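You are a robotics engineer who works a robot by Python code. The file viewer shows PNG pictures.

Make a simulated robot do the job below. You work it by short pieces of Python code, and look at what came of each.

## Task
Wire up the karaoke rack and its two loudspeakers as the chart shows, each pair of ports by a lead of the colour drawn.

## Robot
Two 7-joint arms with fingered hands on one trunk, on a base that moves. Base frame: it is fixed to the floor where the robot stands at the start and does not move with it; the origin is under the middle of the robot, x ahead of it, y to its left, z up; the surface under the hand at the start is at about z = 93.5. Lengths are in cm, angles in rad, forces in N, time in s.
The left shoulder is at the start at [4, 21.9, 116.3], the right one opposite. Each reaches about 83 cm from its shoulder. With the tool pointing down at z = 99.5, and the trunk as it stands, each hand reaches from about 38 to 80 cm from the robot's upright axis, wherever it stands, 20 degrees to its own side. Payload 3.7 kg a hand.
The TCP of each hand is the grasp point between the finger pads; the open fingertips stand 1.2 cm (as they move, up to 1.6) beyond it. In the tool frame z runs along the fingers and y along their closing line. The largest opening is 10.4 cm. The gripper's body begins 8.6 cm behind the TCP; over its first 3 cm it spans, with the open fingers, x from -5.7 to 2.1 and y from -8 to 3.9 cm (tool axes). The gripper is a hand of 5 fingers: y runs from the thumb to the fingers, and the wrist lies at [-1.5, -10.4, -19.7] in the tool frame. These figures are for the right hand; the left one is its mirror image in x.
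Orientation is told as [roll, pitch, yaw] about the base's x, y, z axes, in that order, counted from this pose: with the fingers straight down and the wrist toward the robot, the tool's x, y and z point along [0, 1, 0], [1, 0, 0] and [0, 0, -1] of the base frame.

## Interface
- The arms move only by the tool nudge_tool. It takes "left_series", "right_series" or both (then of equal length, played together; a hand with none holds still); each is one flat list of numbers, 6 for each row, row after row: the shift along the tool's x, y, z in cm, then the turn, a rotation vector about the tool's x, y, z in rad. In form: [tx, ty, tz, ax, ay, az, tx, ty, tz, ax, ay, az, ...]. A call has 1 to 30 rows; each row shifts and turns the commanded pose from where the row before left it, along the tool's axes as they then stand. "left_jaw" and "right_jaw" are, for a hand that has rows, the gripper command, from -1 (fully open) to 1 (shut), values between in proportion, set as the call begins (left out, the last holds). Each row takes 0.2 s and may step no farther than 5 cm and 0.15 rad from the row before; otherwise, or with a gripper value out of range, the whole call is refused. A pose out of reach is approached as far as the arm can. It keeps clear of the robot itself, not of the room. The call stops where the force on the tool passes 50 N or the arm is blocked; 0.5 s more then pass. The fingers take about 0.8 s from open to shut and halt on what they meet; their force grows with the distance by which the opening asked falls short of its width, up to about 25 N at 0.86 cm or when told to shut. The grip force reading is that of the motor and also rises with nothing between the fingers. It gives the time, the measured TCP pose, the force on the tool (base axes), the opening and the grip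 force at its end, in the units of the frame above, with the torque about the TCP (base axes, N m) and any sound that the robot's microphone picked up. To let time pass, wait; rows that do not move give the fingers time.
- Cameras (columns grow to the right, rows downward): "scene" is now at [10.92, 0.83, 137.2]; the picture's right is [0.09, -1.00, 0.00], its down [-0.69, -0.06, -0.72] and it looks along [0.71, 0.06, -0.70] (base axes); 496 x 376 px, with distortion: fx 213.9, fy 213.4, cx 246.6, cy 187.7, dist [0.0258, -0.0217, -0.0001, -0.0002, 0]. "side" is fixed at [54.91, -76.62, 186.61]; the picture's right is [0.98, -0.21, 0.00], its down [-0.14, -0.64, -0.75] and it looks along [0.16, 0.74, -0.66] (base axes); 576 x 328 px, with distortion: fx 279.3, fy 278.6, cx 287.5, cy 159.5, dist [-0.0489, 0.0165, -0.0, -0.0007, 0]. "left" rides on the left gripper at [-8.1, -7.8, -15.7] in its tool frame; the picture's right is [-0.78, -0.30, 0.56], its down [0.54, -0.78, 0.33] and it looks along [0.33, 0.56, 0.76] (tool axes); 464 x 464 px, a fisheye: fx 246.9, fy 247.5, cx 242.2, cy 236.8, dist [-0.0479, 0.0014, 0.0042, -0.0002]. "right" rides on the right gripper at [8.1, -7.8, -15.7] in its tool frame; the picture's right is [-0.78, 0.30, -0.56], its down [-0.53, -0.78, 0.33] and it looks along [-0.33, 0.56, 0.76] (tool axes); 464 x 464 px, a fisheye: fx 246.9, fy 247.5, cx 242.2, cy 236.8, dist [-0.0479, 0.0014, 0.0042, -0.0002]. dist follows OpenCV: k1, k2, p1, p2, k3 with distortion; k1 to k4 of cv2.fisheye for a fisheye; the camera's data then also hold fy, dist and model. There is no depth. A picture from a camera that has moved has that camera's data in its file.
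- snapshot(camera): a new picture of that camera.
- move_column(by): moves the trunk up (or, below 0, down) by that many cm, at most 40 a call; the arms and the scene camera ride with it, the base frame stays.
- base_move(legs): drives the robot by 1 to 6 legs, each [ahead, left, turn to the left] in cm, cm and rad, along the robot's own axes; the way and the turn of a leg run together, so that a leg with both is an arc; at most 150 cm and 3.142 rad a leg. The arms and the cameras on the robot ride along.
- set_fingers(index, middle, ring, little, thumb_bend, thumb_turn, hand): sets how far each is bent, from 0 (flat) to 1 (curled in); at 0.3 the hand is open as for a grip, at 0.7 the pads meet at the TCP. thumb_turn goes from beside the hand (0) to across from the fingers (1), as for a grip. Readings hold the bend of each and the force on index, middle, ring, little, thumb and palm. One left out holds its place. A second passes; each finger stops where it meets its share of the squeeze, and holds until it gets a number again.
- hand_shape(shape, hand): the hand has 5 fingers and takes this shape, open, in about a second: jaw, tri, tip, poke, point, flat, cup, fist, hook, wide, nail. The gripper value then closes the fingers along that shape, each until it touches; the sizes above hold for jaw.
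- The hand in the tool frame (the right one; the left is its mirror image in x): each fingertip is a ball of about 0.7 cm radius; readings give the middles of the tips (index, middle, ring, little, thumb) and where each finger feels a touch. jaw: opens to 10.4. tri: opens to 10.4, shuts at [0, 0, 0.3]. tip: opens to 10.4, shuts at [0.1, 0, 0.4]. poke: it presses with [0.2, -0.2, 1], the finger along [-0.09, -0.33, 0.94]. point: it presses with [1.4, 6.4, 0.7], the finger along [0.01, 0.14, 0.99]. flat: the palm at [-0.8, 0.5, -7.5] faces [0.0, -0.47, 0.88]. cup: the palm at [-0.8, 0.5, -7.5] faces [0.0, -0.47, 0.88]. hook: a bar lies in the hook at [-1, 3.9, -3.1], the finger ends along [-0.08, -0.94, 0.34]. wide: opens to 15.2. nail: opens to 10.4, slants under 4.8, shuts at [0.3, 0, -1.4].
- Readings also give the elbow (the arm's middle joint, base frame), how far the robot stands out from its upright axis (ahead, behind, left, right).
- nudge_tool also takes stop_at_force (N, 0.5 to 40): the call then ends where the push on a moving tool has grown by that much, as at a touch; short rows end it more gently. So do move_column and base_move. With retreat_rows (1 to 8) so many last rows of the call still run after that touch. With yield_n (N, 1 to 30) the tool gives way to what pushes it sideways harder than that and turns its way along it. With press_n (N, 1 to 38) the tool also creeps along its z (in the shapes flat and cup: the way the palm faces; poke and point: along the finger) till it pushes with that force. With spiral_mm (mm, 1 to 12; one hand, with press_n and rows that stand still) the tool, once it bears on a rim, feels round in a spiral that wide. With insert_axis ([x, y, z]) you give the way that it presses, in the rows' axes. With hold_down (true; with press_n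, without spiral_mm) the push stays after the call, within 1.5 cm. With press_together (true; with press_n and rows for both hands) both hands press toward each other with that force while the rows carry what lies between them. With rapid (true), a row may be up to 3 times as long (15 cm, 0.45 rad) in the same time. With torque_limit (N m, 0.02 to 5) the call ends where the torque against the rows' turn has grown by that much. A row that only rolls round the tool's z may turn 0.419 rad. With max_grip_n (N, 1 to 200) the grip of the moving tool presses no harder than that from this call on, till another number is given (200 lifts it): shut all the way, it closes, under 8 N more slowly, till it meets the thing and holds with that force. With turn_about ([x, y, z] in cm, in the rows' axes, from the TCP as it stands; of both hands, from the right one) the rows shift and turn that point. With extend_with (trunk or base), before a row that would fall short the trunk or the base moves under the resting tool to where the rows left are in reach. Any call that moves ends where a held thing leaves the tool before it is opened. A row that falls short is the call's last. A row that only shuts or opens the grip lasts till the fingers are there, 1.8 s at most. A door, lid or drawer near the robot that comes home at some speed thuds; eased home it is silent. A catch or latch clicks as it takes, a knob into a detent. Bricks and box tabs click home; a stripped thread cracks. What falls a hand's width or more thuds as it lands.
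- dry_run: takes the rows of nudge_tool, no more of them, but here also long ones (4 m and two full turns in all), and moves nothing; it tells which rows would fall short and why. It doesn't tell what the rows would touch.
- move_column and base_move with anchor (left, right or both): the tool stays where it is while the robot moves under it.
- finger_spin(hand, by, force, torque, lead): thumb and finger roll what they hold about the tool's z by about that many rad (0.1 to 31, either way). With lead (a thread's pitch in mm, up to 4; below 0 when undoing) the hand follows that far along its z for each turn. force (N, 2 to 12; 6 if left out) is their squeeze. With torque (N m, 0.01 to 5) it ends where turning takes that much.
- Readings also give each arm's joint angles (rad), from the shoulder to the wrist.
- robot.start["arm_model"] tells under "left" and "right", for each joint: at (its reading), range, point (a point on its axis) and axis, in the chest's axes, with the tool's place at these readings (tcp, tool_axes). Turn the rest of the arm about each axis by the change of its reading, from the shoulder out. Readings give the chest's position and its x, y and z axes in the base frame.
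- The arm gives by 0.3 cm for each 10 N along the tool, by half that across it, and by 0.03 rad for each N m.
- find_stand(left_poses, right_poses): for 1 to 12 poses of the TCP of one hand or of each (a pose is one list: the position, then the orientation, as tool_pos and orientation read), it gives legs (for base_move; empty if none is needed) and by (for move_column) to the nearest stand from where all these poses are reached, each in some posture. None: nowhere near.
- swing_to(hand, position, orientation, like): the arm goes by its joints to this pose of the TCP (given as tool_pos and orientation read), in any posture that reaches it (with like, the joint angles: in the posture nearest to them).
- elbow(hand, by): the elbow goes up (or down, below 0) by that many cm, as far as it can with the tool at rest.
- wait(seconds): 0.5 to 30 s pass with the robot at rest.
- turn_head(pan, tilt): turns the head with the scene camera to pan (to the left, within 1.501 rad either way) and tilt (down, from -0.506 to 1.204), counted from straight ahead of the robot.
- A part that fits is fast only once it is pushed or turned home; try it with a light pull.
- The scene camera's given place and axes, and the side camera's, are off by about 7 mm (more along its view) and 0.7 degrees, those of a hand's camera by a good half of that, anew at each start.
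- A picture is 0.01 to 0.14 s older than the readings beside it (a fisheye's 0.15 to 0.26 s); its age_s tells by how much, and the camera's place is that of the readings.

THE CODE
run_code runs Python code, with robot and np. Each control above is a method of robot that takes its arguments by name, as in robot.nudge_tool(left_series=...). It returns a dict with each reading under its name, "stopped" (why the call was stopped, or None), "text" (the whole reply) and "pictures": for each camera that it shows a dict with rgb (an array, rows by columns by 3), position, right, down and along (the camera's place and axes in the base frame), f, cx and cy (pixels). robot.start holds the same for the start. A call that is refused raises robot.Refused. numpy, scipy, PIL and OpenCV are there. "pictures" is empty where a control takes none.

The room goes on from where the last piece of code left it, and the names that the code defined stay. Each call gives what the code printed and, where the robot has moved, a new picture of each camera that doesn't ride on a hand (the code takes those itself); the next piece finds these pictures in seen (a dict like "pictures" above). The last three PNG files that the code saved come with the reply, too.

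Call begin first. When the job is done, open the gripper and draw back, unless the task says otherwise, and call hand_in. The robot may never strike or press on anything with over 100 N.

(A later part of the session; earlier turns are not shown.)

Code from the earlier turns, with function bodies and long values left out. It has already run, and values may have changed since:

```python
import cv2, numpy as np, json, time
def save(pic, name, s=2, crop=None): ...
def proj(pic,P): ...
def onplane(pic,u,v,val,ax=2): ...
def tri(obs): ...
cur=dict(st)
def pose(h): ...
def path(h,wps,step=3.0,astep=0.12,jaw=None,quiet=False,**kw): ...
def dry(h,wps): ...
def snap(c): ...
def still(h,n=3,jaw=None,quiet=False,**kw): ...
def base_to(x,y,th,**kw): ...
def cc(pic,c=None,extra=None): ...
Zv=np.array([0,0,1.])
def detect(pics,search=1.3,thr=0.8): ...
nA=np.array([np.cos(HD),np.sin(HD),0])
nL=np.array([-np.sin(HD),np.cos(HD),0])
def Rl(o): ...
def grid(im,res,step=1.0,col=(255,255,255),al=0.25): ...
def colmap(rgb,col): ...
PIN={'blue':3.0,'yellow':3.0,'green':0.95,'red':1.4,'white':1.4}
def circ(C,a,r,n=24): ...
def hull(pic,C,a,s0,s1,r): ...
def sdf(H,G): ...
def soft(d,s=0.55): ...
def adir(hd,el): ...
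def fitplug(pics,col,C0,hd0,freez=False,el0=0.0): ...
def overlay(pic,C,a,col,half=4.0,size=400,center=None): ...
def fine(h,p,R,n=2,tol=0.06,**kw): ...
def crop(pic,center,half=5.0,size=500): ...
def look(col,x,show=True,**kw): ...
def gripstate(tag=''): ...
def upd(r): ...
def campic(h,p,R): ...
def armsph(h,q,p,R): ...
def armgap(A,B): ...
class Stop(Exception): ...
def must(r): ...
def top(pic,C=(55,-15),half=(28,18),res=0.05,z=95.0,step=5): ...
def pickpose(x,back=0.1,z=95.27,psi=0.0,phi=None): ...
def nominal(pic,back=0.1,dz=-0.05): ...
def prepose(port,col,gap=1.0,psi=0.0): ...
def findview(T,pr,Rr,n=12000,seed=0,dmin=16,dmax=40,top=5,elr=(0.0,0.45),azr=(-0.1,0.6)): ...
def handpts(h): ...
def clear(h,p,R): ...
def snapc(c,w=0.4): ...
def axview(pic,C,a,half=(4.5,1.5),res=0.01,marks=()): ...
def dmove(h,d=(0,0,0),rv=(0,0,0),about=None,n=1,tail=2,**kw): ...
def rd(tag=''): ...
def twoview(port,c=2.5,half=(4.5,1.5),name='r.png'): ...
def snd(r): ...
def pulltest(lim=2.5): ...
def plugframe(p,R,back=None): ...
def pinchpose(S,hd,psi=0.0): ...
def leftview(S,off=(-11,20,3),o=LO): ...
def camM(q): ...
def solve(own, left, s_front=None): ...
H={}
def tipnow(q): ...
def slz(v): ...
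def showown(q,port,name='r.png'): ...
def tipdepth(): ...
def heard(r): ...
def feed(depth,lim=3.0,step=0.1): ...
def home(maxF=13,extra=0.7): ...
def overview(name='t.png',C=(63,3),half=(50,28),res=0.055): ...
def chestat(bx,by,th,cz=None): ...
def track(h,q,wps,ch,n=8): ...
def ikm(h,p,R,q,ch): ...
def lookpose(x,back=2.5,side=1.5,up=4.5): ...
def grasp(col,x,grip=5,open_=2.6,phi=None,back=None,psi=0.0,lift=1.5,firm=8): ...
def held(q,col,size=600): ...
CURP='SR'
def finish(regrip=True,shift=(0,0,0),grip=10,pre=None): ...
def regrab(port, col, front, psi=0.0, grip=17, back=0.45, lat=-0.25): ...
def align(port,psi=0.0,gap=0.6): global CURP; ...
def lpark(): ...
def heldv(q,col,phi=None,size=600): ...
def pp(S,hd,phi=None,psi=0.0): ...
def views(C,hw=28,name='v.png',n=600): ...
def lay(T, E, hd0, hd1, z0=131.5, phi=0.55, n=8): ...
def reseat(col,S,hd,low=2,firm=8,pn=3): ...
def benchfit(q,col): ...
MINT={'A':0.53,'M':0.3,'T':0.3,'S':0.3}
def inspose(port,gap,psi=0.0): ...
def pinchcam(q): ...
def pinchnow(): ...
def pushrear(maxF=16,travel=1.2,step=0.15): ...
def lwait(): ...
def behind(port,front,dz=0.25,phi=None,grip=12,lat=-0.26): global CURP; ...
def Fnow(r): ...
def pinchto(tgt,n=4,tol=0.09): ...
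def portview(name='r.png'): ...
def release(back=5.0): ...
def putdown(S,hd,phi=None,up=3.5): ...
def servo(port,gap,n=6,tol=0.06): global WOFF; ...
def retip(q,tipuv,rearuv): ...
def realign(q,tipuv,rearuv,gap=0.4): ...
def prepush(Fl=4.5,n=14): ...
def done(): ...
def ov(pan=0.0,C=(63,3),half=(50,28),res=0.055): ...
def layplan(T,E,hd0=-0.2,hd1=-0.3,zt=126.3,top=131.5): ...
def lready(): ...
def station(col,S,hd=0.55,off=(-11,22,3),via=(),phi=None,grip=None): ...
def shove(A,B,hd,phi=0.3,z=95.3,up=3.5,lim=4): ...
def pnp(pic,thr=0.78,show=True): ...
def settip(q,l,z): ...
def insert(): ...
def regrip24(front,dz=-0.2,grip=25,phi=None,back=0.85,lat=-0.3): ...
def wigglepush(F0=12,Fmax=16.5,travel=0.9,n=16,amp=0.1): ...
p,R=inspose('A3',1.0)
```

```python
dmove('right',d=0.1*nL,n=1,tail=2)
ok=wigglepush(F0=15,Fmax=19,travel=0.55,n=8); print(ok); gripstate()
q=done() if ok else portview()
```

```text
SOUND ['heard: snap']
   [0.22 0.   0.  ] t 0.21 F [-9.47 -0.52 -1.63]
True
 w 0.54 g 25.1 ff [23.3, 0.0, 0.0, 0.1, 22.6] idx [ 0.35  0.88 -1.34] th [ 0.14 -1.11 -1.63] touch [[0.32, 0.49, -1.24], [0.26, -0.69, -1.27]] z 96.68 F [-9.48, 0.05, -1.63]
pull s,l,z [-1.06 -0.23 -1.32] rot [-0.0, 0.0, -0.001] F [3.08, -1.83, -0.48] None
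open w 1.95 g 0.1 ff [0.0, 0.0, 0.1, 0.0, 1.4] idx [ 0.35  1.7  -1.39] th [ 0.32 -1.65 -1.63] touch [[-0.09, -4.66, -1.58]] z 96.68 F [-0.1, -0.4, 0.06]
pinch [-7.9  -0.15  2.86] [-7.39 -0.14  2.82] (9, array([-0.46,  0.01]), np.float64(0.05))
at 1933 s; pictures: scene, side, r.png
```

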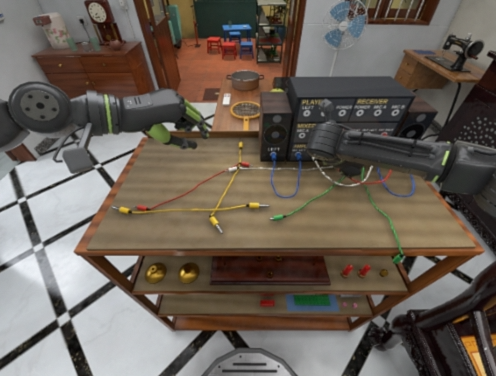

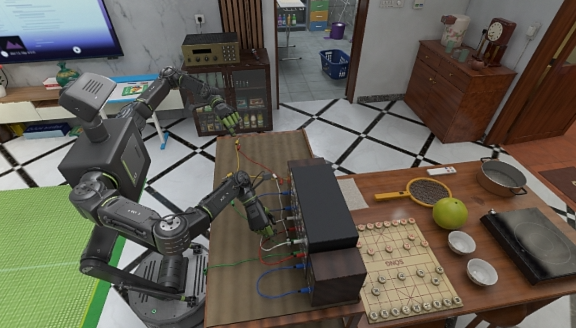

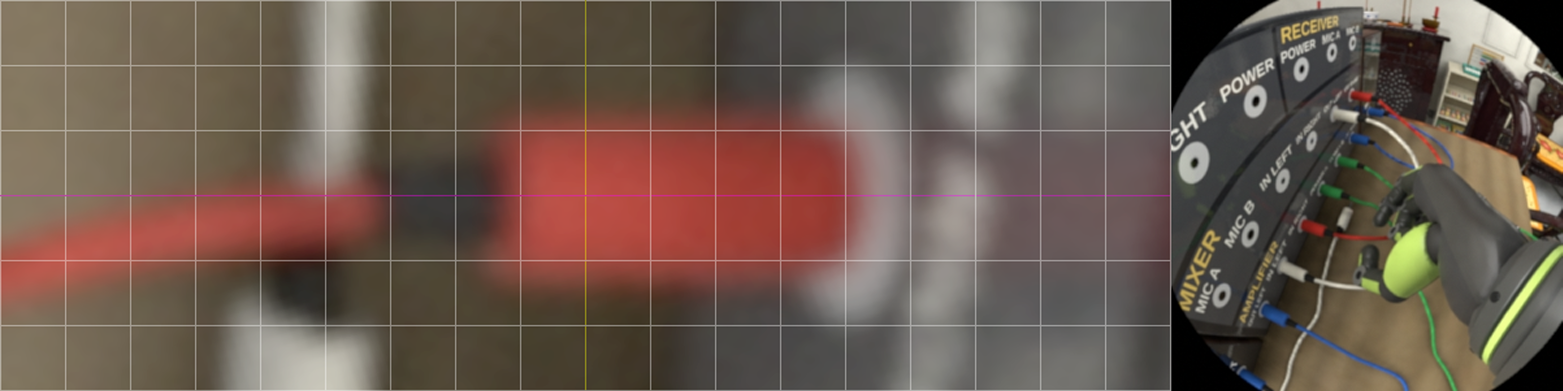

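```python
def insert():
    col=H['col']; L=PIN[col]
    r=feed({0.95:0.55,1.4:0.65,3.0:1.7}[L],lim=2.0,step=0.08 if L<2 else 0.1); e=tipdepth()
    if e[0]<0.24: print('did not enter'); gripstate(); q=snapc('right'); showown(q,CURP,'al.png'); return False
    r=still('right',4,jaw=1,max_grip_n=22,quiet=True); snd(r)
    st=prepush(Fl=5.5); e=tipdepth()
    if st!='snap':
        if e[0]<{0.95:0.42,1.4:0.6,3.0:1.5}[L]: print('too shallow'); gripstate(); portview(); return False
        regrip24(min(e[0]-L-0.08,-0.3)); ok=wigglepush(F0=14,Fmax=18.5,travel=L-e[0]+0.7,n=14)
        if not ok: gripstate(); portview(); return False
    done(); return True
p,R=pose('right'); must(path('right',[(p+np.array([-4,-1,10]),R),pp((48,-36,114),0.4)],step=2.5,quiet=True))
lpark(); q=ov(0.05)
```

```text
at 1941 s; pictures: scene, side, t.png
```

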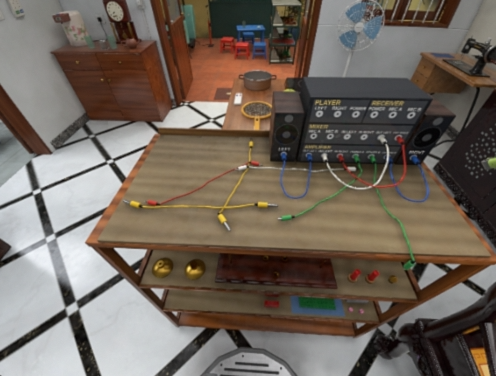

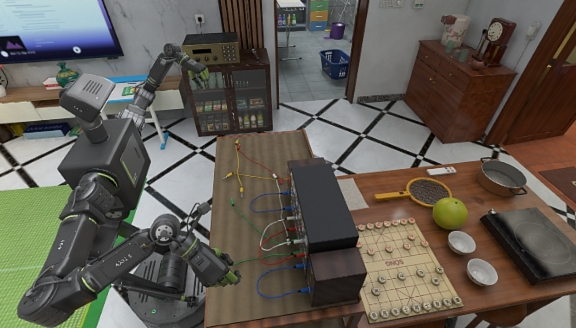

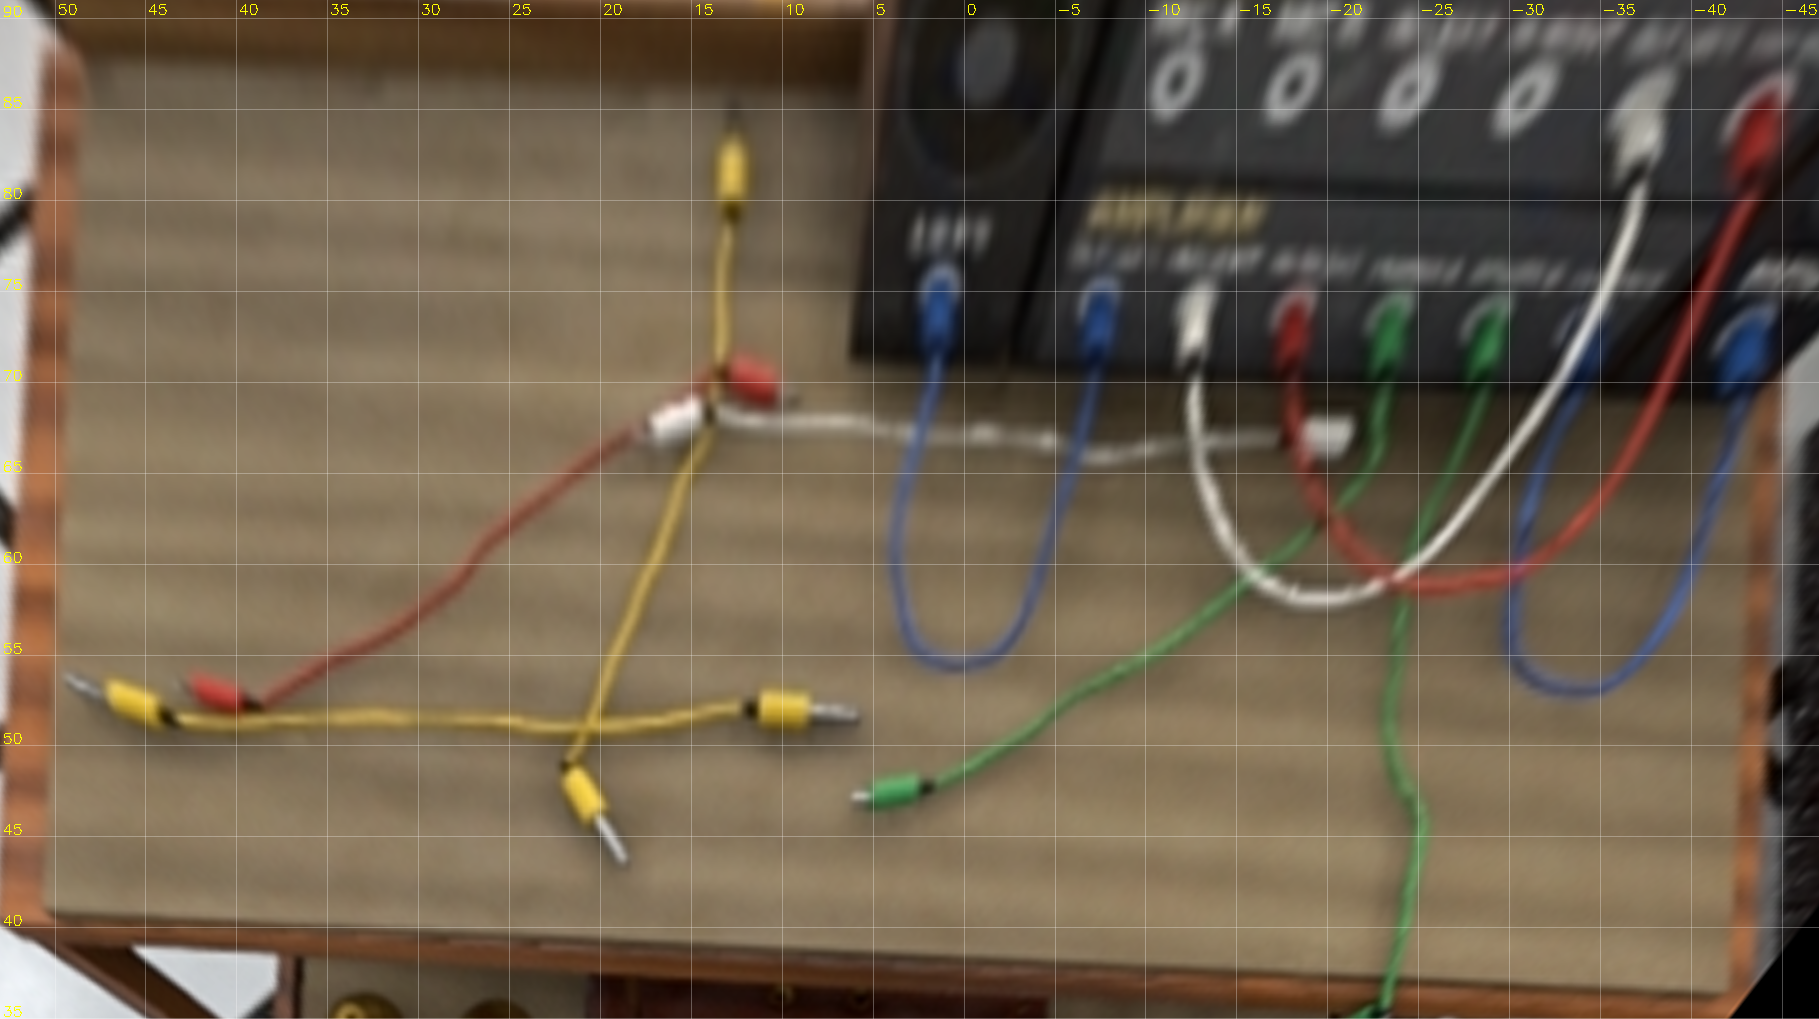

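```python
must(path('right',[pp((48,-15,114),0.9),pp((50,6,106),1.4)],step=3,quiet=True))
base_to(3.7,36,-0.054); print(cur['robot x, y, heading'])
shove((54.3,31.5),(47.5,33.0),1.5,phi=0.2,z=95.3)
x=look('red',np.array([53,41,95.13,1.25,0]))
```

```text
base [3.93, 36.36, -0.049] None [52.4, 31.7, 61.9, 49.6]
[3.93, 36.36, -0.049]
shove z 95.31 None
plug [52.97 40.71 95.13  1.28  0.  ] 0.095
at 1959 s; pictures: scene, side, look.png
```

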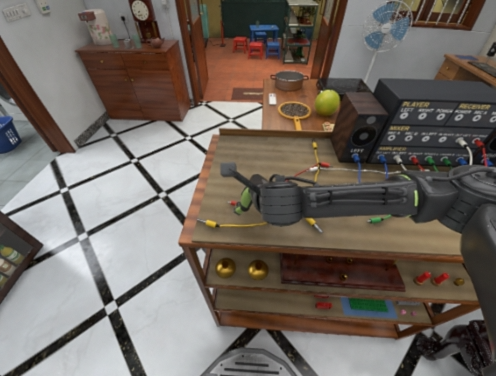

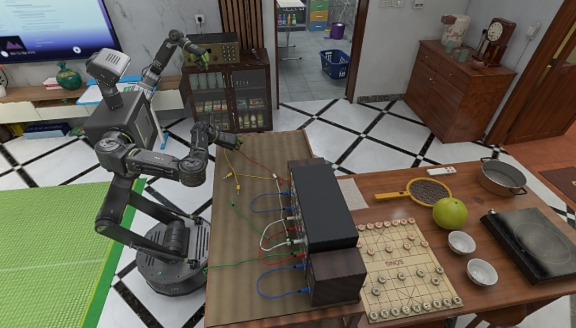

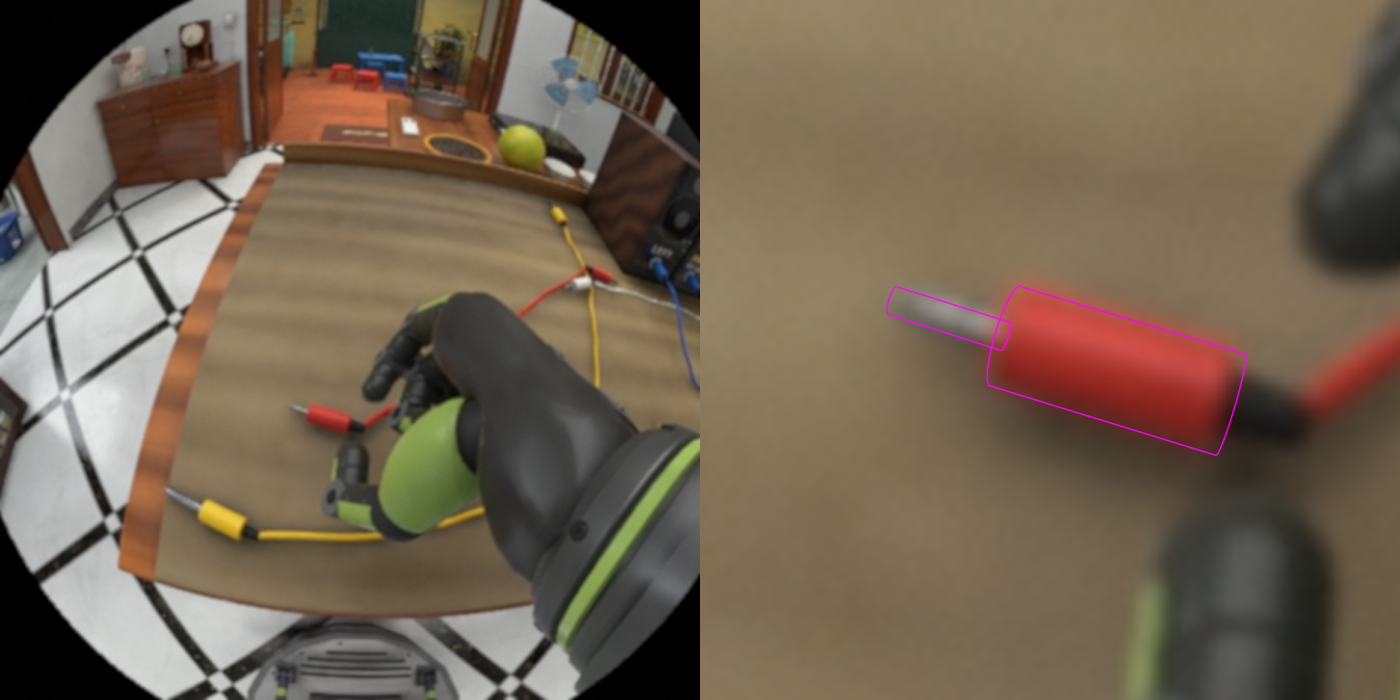

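```python
a1,a2=grasp('red',x,phi=0.47,back=0.9,open_=2.1)
if cur['right_finger_force']<5: still('right',4,jaw=1,max_grip_n=18,quiet=True); gripstate('18')
w=[pp((53,41,106),1.6,0.55),pp((54,40,119),1.7,0.6),pp((57,35,126),1.6,0.6)]
r=path('right',w,step=1.0,astep=0.08,quiet=True,stop_at_force=3); print(r['stopped']); gripstate()
upd(robot.turn_head(pan=-0.1,tilt=0.75)); _=views((62,24,104),hw=25)
```

```text
down [-0.09  0.16  0.1 ] None
press w 2.19 g 0.0 ff [1.4, 0.0, 0.1, 0.0, 1.2] idx [ 0.29  1.75 -1.32] th [ 0.34 -1.85 -1.55] touch [[-0.3, 2.08, -0.82], [-0.18, -2.16, -0.76]] z 93.93 F [-0.07, 0.05, 0.84]
shut w 0.72 g 5.0 ff [5.1, 0.0, 0.0, 0.0, 4.1] idx [ 0.42  0.84 -1.38] th [ 0.29 -1.32 -1.46] touch [[0.1, 0.68, -1.19], [0.31, -0.91, -1.35]] z 93.92 F [0.34, 0.08, 2.29]
firm w 0.66 g 7.9 ff [8.2, 0.1, 0.1, 0.1, 7.9] idx [ 0.42  0.84 -1.38] th [ 0.29 -1.32 -1.46] touch [[0.32, 0.5, -1.38], [0.41, -0.78, -1.32]] z 93.9 F [0.26, 0.04, 2.55]
lifted w 0.56 g 4.1 ff [3.9, 0.1, 0.0, 0.1, 3.9] idx [ 0.28  0.85 -1.25] th [ 0.29 -1.32 -1.46] touch [[0.31, 0.43, -1.29], [0.29, -0.69, -1.34]] z 95.21 F [-0.27, 0.2, -0.29]
18 w 0.49 g 8.5 ff [7.3, 0.0, 0.1, 0.1, 7.1] idx [ 0.44  0.8  -1.23] th [ 0.29 -1.32 -1.46] touch [[0.32, 0.45, -1.33], [0.26, -0.75, -1.23]] z 95.2 F [0.23, 0.04, -0.13]
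None
 w 0.48 g 8.7 ff [7.0, 0.0, 0.0, 0.0, 7.0] idx [ 0.44  0.8  -1.23] th [ 0.29 -1.32 -1.46] touch [[0.27, 0.38, -1.16], [0.27, -0.79, -1.19]] z 124.61 F [0.23, 0.04, -0.13]
at 1985 s; pictures: scene, side, v.png
```

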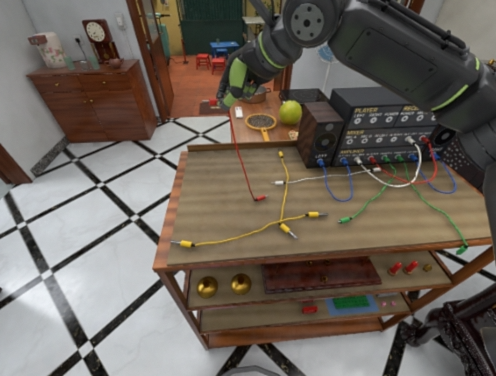

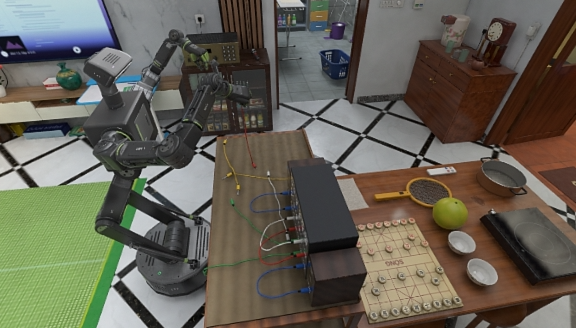

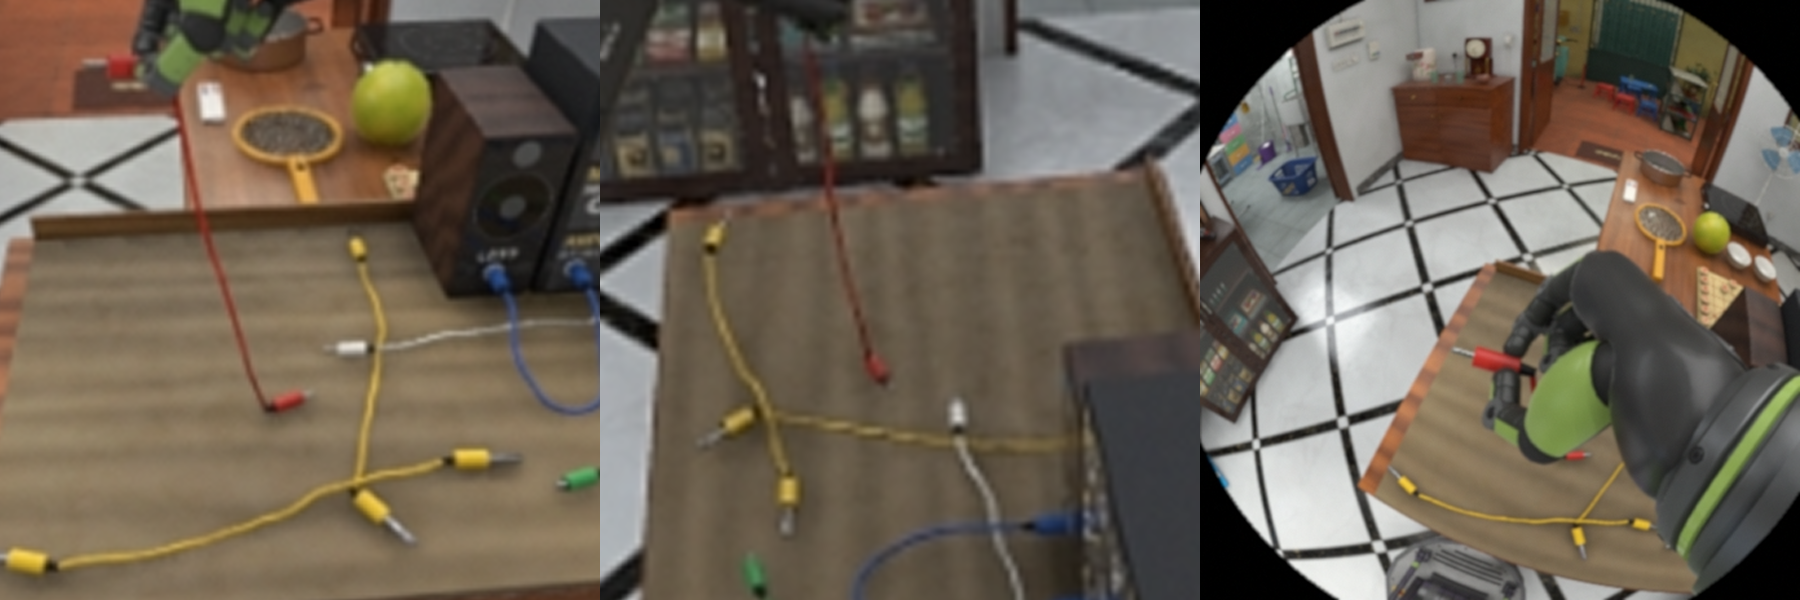

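```python
must(path('right',[pp((55,31,132.5),1.1,0.6),pp((48,27,132.5),0.7,0.6)],step=1.5,quiet=True))
base_to(3.7,13,-0.054); print(cur['robot x, y, heading'])
w=layplan((44,3.5),(60,-25,109.5),hd0=0.5,hd1=0.3,zt=126.5)
r=dry('right',w)
if 'every row' in r['text']:
    must(path('right',w[:1],step=1.2,astep=0.08,quiet=True)); upd(robot.wait(seconds=1.5)); upd(robot.turn_head(pan=-0.1,tilt=0.8))
    _=views((45,2,104),hw=20)
```

```text
base [3.81, 12.85, -0.048] None [48.0, 31.9, 61.4, 42.3]
[3.81, 12.85, -0.048]
every row is in reach
right fingertips at the last pose, as now bent (base frame): [[60.4, -25.7, 109.4], [56.8, -25.7, 112.7], [55.1, -26.1, 112.3], [53.8, -26.3, 112.1], [59.6, -23.7, 109.5]]
at 1995 s; pictures: scene, side, v.png
```

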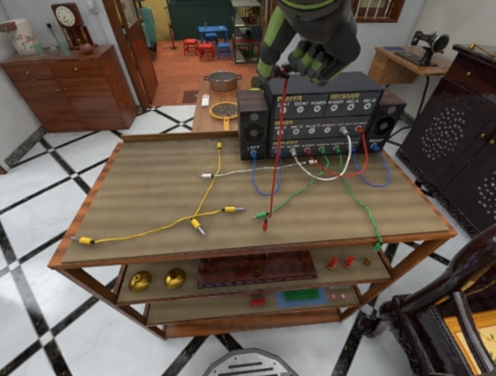

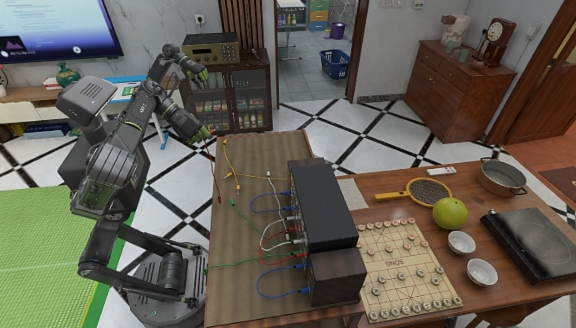

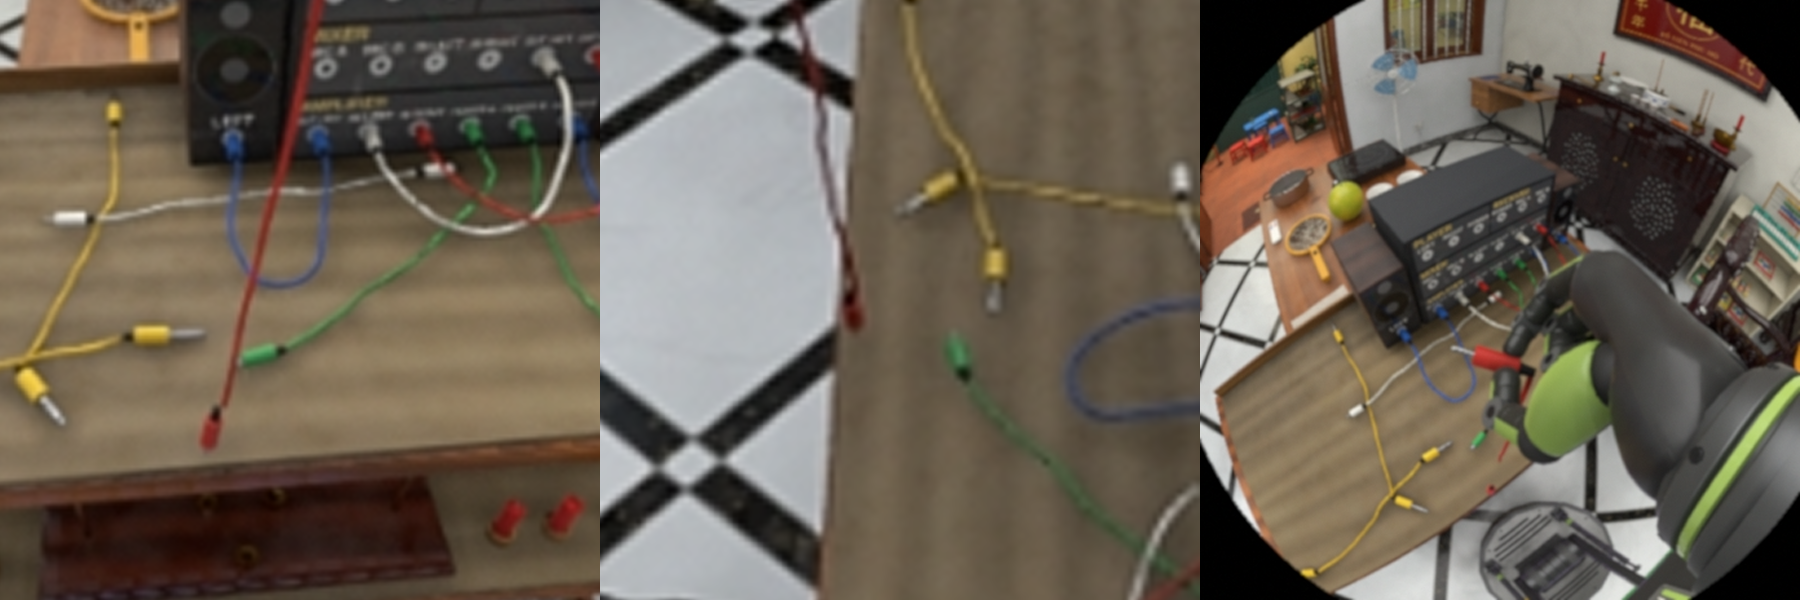

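```python
def blob(q,col,P,rad=14):
    m=colmap(q['rgb'],col); u,v=proj(q,np.array(P,float)); Y,X=np.mgrid[:m.shape[0],:m.shape[1]]
    k=cv2.GaussianBlur(m,(0,0),1.6)*(np.hypot(X-u,Y-v)<rad); j,i=np.unravel_index(k.argmax(),k.shape)
    w=k*(np.hypot(X-i,Y-j)<4); return (w*X).sum()/w.sum(),(w*Y).sum()/w.sum()
for i in range(5):
    upd(robot.wait(seconds=0.7)); s=cc(snap('scene')); d=cc(snap('side'))
    a=blob(s,'red',(42,4,99),22); b=blob(d,'red',(42,4,99),16); print(np.round(a,1),np.round(b,1),tri([(s,*a),(d,*b)]))
```

```text
[277.9 221.8] [218.7 203.9] (array([42.5 ,  0.97, 98.62]), [0.28, 0.28])
[282.8 215. ] [222.2 207. ] (array([44.01, -0.8 , 98.69]), [0.04, 0.04])
[279.9 214. ] [225.  207.8] (array([45.05, -0.48, 97.67]), [0.04, 0.04])
[272.  217.9] [224.9 205.1] (array([44.88,  1.6 , 96.81]), [0.09, 0.09])
[261. 224.] [222. 200.] (array([43.69,  4.7 , 96.6 ]), [0.2, 0.2])
at 2003 s; pictures: scene, side
```

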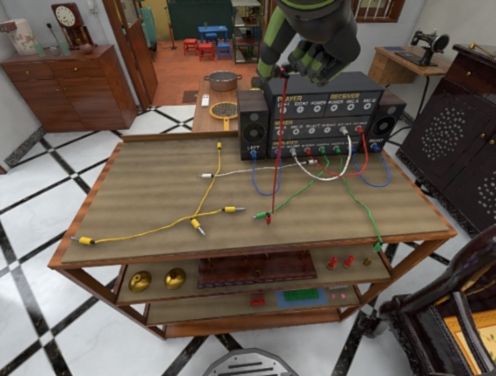

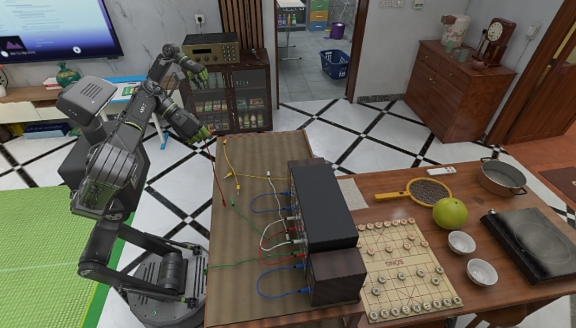

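```python
must(path('right',[pp((44.5,3.5,128.3),0.5)],step=0.11,quiet=True))
s=cc(snap('scene')); d=cc(snap('side')); a=blob(s,'red',(43,3,97),22); b=blob(d,'red',(43,3,97),16); P,e=tri([(s,*a),(d,*b)]); print(P,e)
if P[0]>40.5:
    must(path('right',lay((44.5,3.5),(60,-25,109.5),0.5,0.3,z0=127.3),step=1.2,astep=0.08,quiet=True))
    lready(); station('red',(60,-25,109.5),hd=0.4)
```

```text
[43.02  3.09 96.04] [0.27, 0.27]
dist 25.1 M [[0.9, -0.43], [-0.14, 0.99]]
station w 0.5 g 8.1 ff [7.4, 0.1, 0.0, 0.0, 7.1] idx [ 0.35  0.89 -1.32] th [ 0.26 -1.22 -1.53] touch [[0.31, 0.35, -1.13], [0.31, -0.7, -1.07]] z 108.02 F [0.23, 0.58, 0.09]
at 2033 s; pictures: scene, side, insp.png
```

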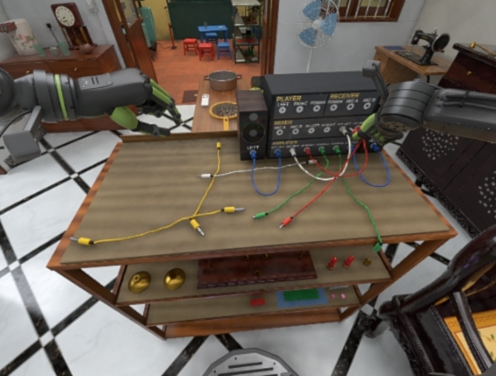

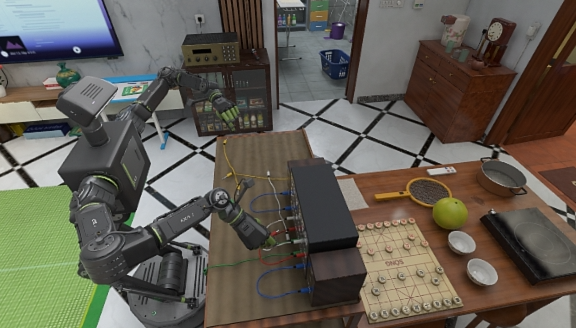

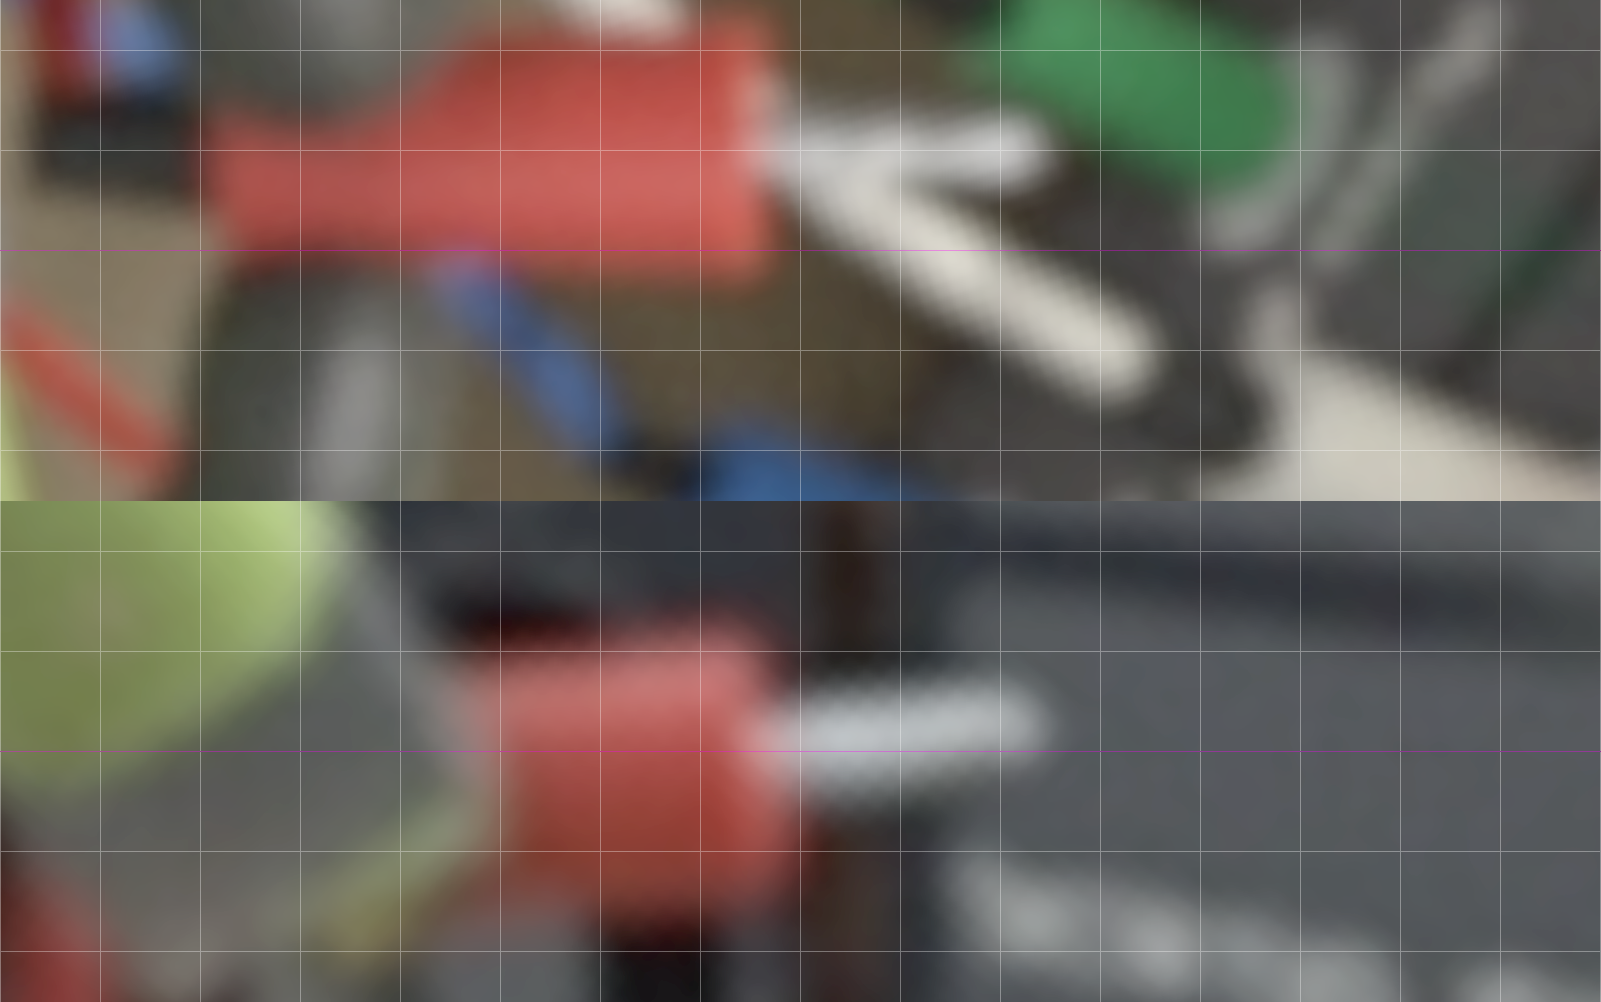

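```python
solve([(485,151),(1045,150)],[(495,795),(1045,720)])
q,e=align('M4',gap=0.5)
```

```text
in hand: centre [-0.08  0.47 -0.15] dir [0.987, 0.067, 0.147] tip [2.63 0.66 0.25]
clear (0.7, 10.0)
 tip [-1.08 -0.29 -0.05] by readings [-1.06  0.01  0.05] dir [-0.002, 0.045] 5
 tip [-0.5   0.01 -0.07] by readings [-0.54  0.33  0.05] dir [-0.002, 0.045] 4
 tip [-0.48  0.06  0.03] by readings [-0.4   0.41  0.13] dir [-0.003, 0.045] 4
 tip [-0.54  0.01 -0.03] by readings [-0.48  0.38  0.1 ] dir [-0.002, 0.044] 5
 w 0.47 g 7.9 ff [7.1, 0.0, 0.0, 0.0, 7.0] idx [ 0.35  0.89 -1.32] th [ 0.26 -1.28 -1.58] touch [[0.34, 0.42, -1.11], [0.43, -0.72, -1.11]] z 103.86 F [0.05, -0.4, -0.21]
at 2040 s; pictures: scene, side, al.png
```

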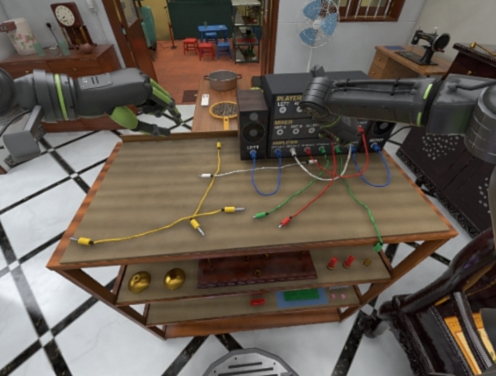

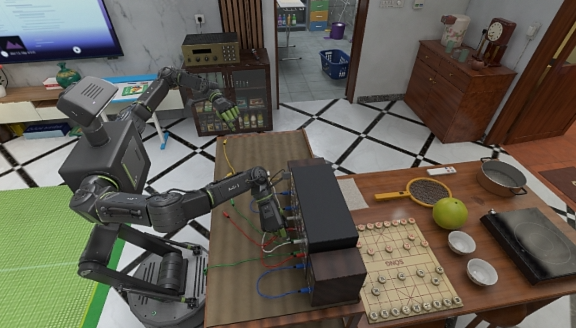

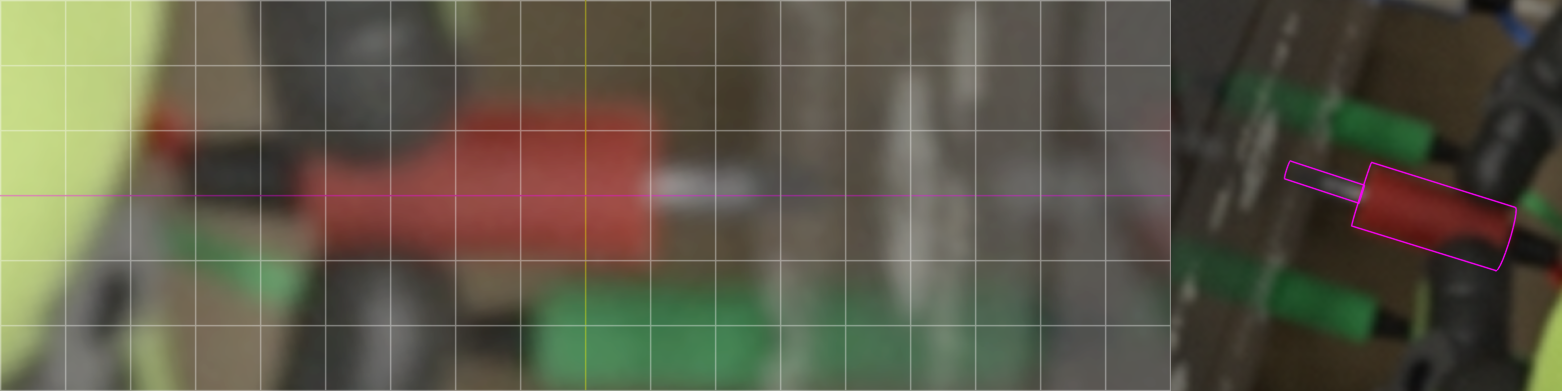

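```python
settip(q,0.04,-0.03); q,e=servo(CURP,0.4); print(insert())
```

```text
tip [-0.54  0.04 -0.03] by readings [-0.54  0.04 -0.03] dir [-0.002, 0.044] 5
feed [ 0.45 -0.02 -0.05] F [-0.59  0.01  0.13] stopped
  pre [0.55 0.08 0.03] F [-2.45  0.01 -0.2 ] g 21.6
  pre [ 0.57  0.06 -0.07] F [-4.07  0.59 -0.26] g 22.4
  pre [ 0.73  0.06 -0.01] F [-3.76 -0.46  0.  ] g 22.0
  pre [ 0.78  0.03 -0.07] F [-4.09  0.    0.28] g 22.3
  pre [ 0.79  0.02 -0.05] F [-6.36 -0.32  0.29] g 21.5
  pinch [-2.75 -0.03 -0.01] readings [-2.26 -0.08 -0.08]
  pinch [-2.91 -0.42 -0.13] readings [-2.32 -0.43 -0.05]
  pinch [-2.74 -0.23  0.06] readings [-2.25 -0.27 -0.  ]
  pinch [-2.95 -0.33 -0.19] readings [-2.33 -0.33 -0.2 ]
regrip w 0.48 g 24.4 ff [21.6, 0.0, 0.0, 0.0, 21.9] idx [ 0.47  0.81 -1.39] th [ 0.26 -1.23 -1.55] touch [[0.39, 0.39, -1.22], [0.44, -0.72, -1.29]] z 103.64 F [0.01, -0.09, 0.04]
   [0.22 0.   0.  ] t 0.02 F [-2.7   0.6   0.26]
   [0.22 0.   0.  ] t -0.00 F [-6.55  0.17 -0.43]
   [0.22 0.   0.  ] t 0.29 F [-10.14   0.15  -0.05]
   [0.15 0.   0.  ] t 0.29 F [-12.02   0.84   0.27]
   [ 0.1 -0.   0. ] t 0.30 F [-12.1    0.6    0.43]
   [ 0.1 -0.   0. ] t 0.34 F [-12.87   0.83   0.2 ]
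   [0.  0.  0.1] t 0.39 F [-13.06   1.05  -0.51]
   [0.  0.1 0. ] t 0.51 F [-11.28  -0.07  -0.83]
   [ 0.11 -0.    0.  ] t 0.65 F [-9.78 -0.29  0.17]
   SOUND ['heard: snap']
   [0.17 0.   0.  ] t 0.89 F [-8.58 -0.43  0.24]
pull s,l,z [-1.13 -0.19 -1.35] rot [-0.002, -0.049, -0.002] F [4.3, 0.75, -0.39] None
open w 1.85 g 0.1 ff [0.1, 0.1, 0.1, 0.0, 0.0] idx [ 0.23  1.55 -1.44] th [ 0.19 -1.77 -1.43] touch [] z 103.81 F [0.93, 0.31, -0.43]
pinch [-7.79 -0.33  2.75] [-7.38 -0.37  2.74] (8, array([-0.38,  0.06]), np.float64(0.05))
True
at 2084 s; pictures: scene, side, r.png
```

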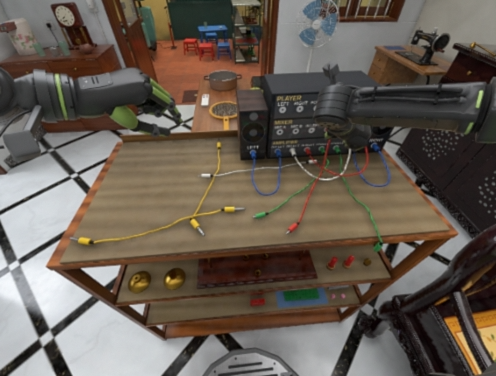

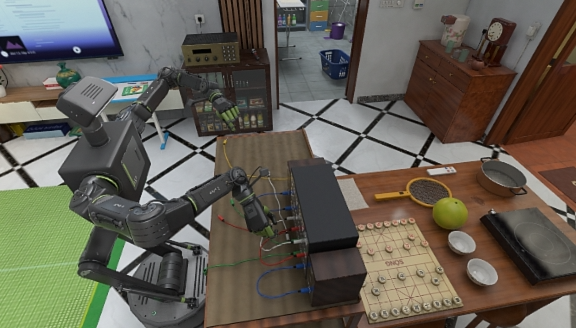

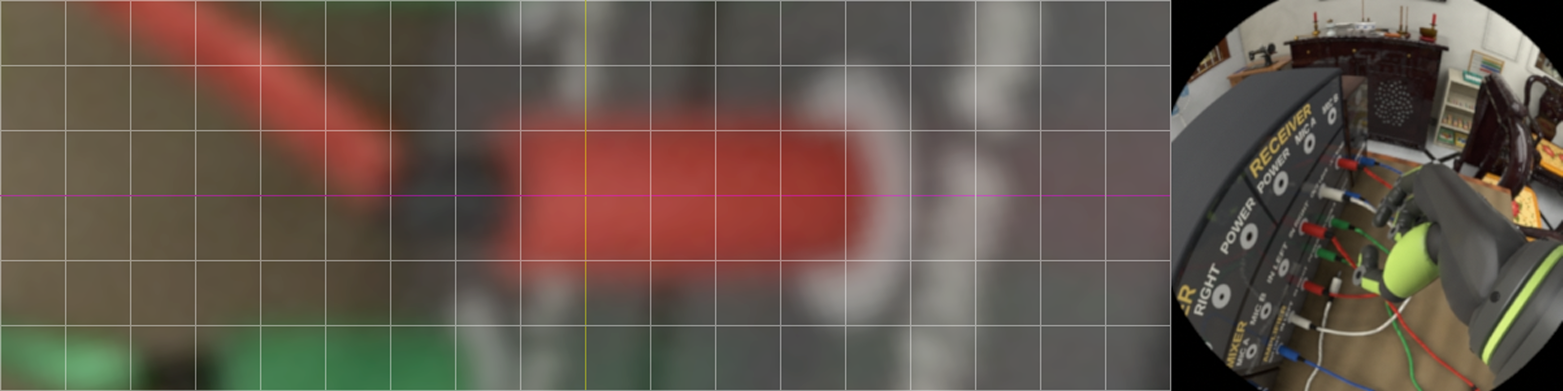

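```python
lpark()
p,R=pose('right'); must(path('right',[(p+np.array([-5,0,5]),R),pp((54,-8,112),1.0)],step=2.5,quiet=True))
s=cc(snap('scene')); P=onplane(s,206.5,175.5,95.1); print(P)
base_to(4.5,30,-0.054); print(cur['robot x, y, heading'])
must(path('right',[pp((60,15,106),1.5)],step=2.5,quiet=True))
x=look('white',np.array([P[0],P[1],95.13,1.57,0]))
```

```text
[64.78 17.91 95.1 ]
base [4.59, 30.22, -0.042] None [56.0, 32.0, 61.4, 53.9]
[4.59, 30.22, -0.042]
plug [65.36 18.12 95.13  1.45 -0.  ] 0.21
at 2095 s; pictures: scene, side, look.png
```

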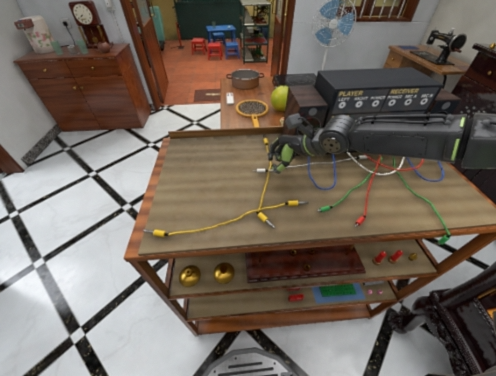

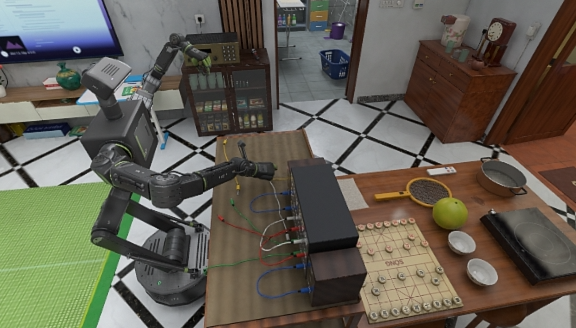

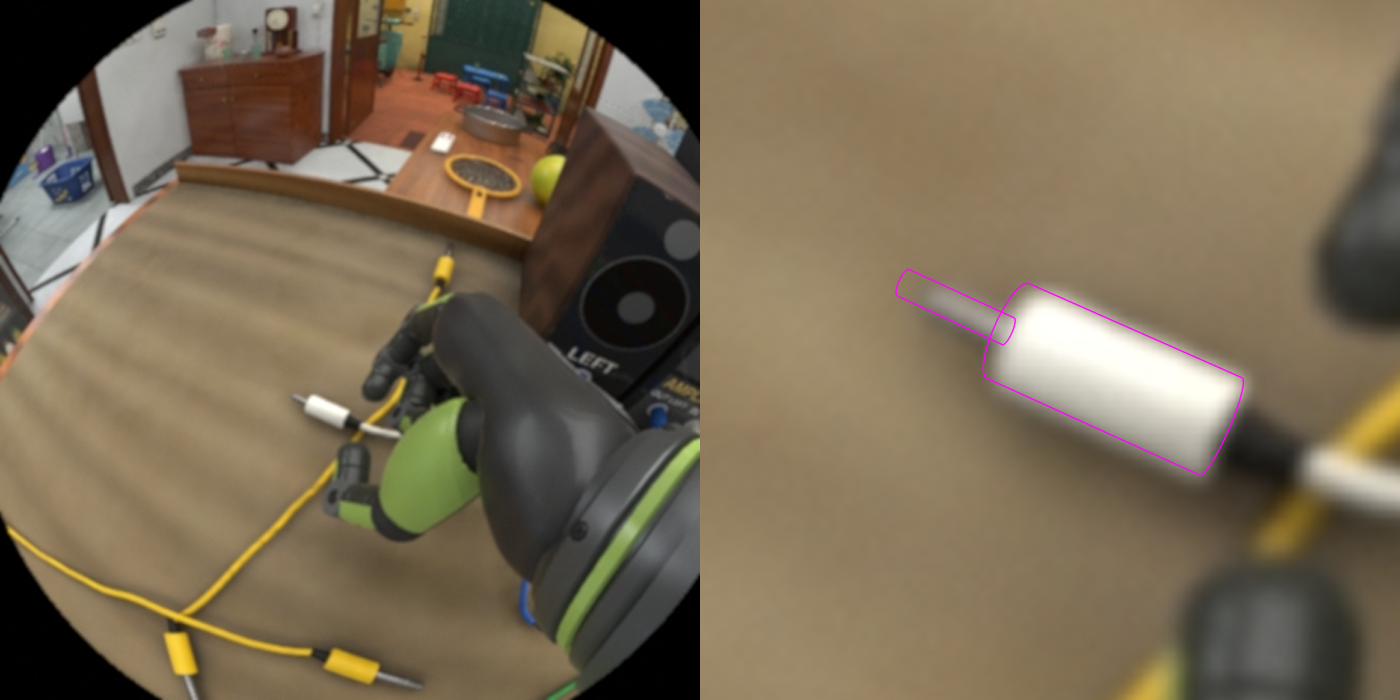

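```python
a1,a2=grasp('white',x,phi=0.5,back=0.85,open_=2.0)
if cur['right_finger_force']<5: still('right',4,jaw=1,max_grip_n=18,quiet=True); gripstate('18')
save(np.hstack([heldv(a1,'white',0.5),heldv(cc(snap('right')),'white',0.5)]),'r.png',0.6)
w=[pp((65.3,22,98),1.5),pp((65,36,99),1.57),pp((64,45,104),1.57)]
r=dry('right',w)
if 'every row' in r['text']:
    r=path('right',w,step=1.0,astep=0.08,quiet=True,stop_at_force=3); print(r['stopped']); gripstate()
    _=views((65,18,98),hw=28)
```

```text
down [0.05 0.25 0.17] None
press w 1.96 g 0.0 ff [0.0, 0.0, 0.0, 0.0, 0.0] idx [ 0.3   1.87 -1.32] th [ 0.2  -1.85 -1.5 ] touch [] z 93.81 F [-0.04, -0.24, 0.18]
shut w 0.72 g 4.9 ff [6.5, 0.1, 0.0, 0.0, 5.3] idx [ 0.38  0.84 -1.38] th [ 0.29 -1.27 -1.52] touch [[0.2, 0.56, -1.18], [0.25, -0.77, -1.43]] z 93.7 F [-0.03, 0.17, 1.91]
firm w 0.65 g 8.5 ff [8.4, 0.1, 0.1, 0.0, 7.1] idx [ 0.38  0.84 -1.38] th [ 0.29 -1.26 -1.56] touch [[0.18, 0.57, -1.17], [0.26, -0.65, -1.35]] z 93.69 F [0.29, 0.07, 2.21]
lifted w 0.65 g 7.7 ff [6.4, 0.1, 0.0, 0.1, 6.6] idx [ 0.38  0.84 -1.38] th [ 0.29 -1.26 -1.56] touch [[0.29, 0.39, -1.34], [0.21, -0.72, -1.44]] z 95.24 F [0.24, 0.3, 0.22]
every row is in reach
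right fingertips at the last pose, as now bent (base frame): [[65.0, 45.0, 104.2], [63.8, 41.6, 107.4], [63.7, 39.9, 107.0], [63.6, 38.5, 106.9], [62.8, 44.8, 104.3]]
None
 w 0.65 g 7.6 ff [6.5, 0.1, 0.0, 0.0, 6.4] idx [ 0.38  0.84 -1.38] th [ 0.16 -1.14 -1.61] touch [[0.29, 0.4, -1.36], [0.17, -0.74, -1.33]] z 103.01 F [0.24, 0.3, 0.22]
at 2119 s; pictures: scene, side, r.png, v.png
```

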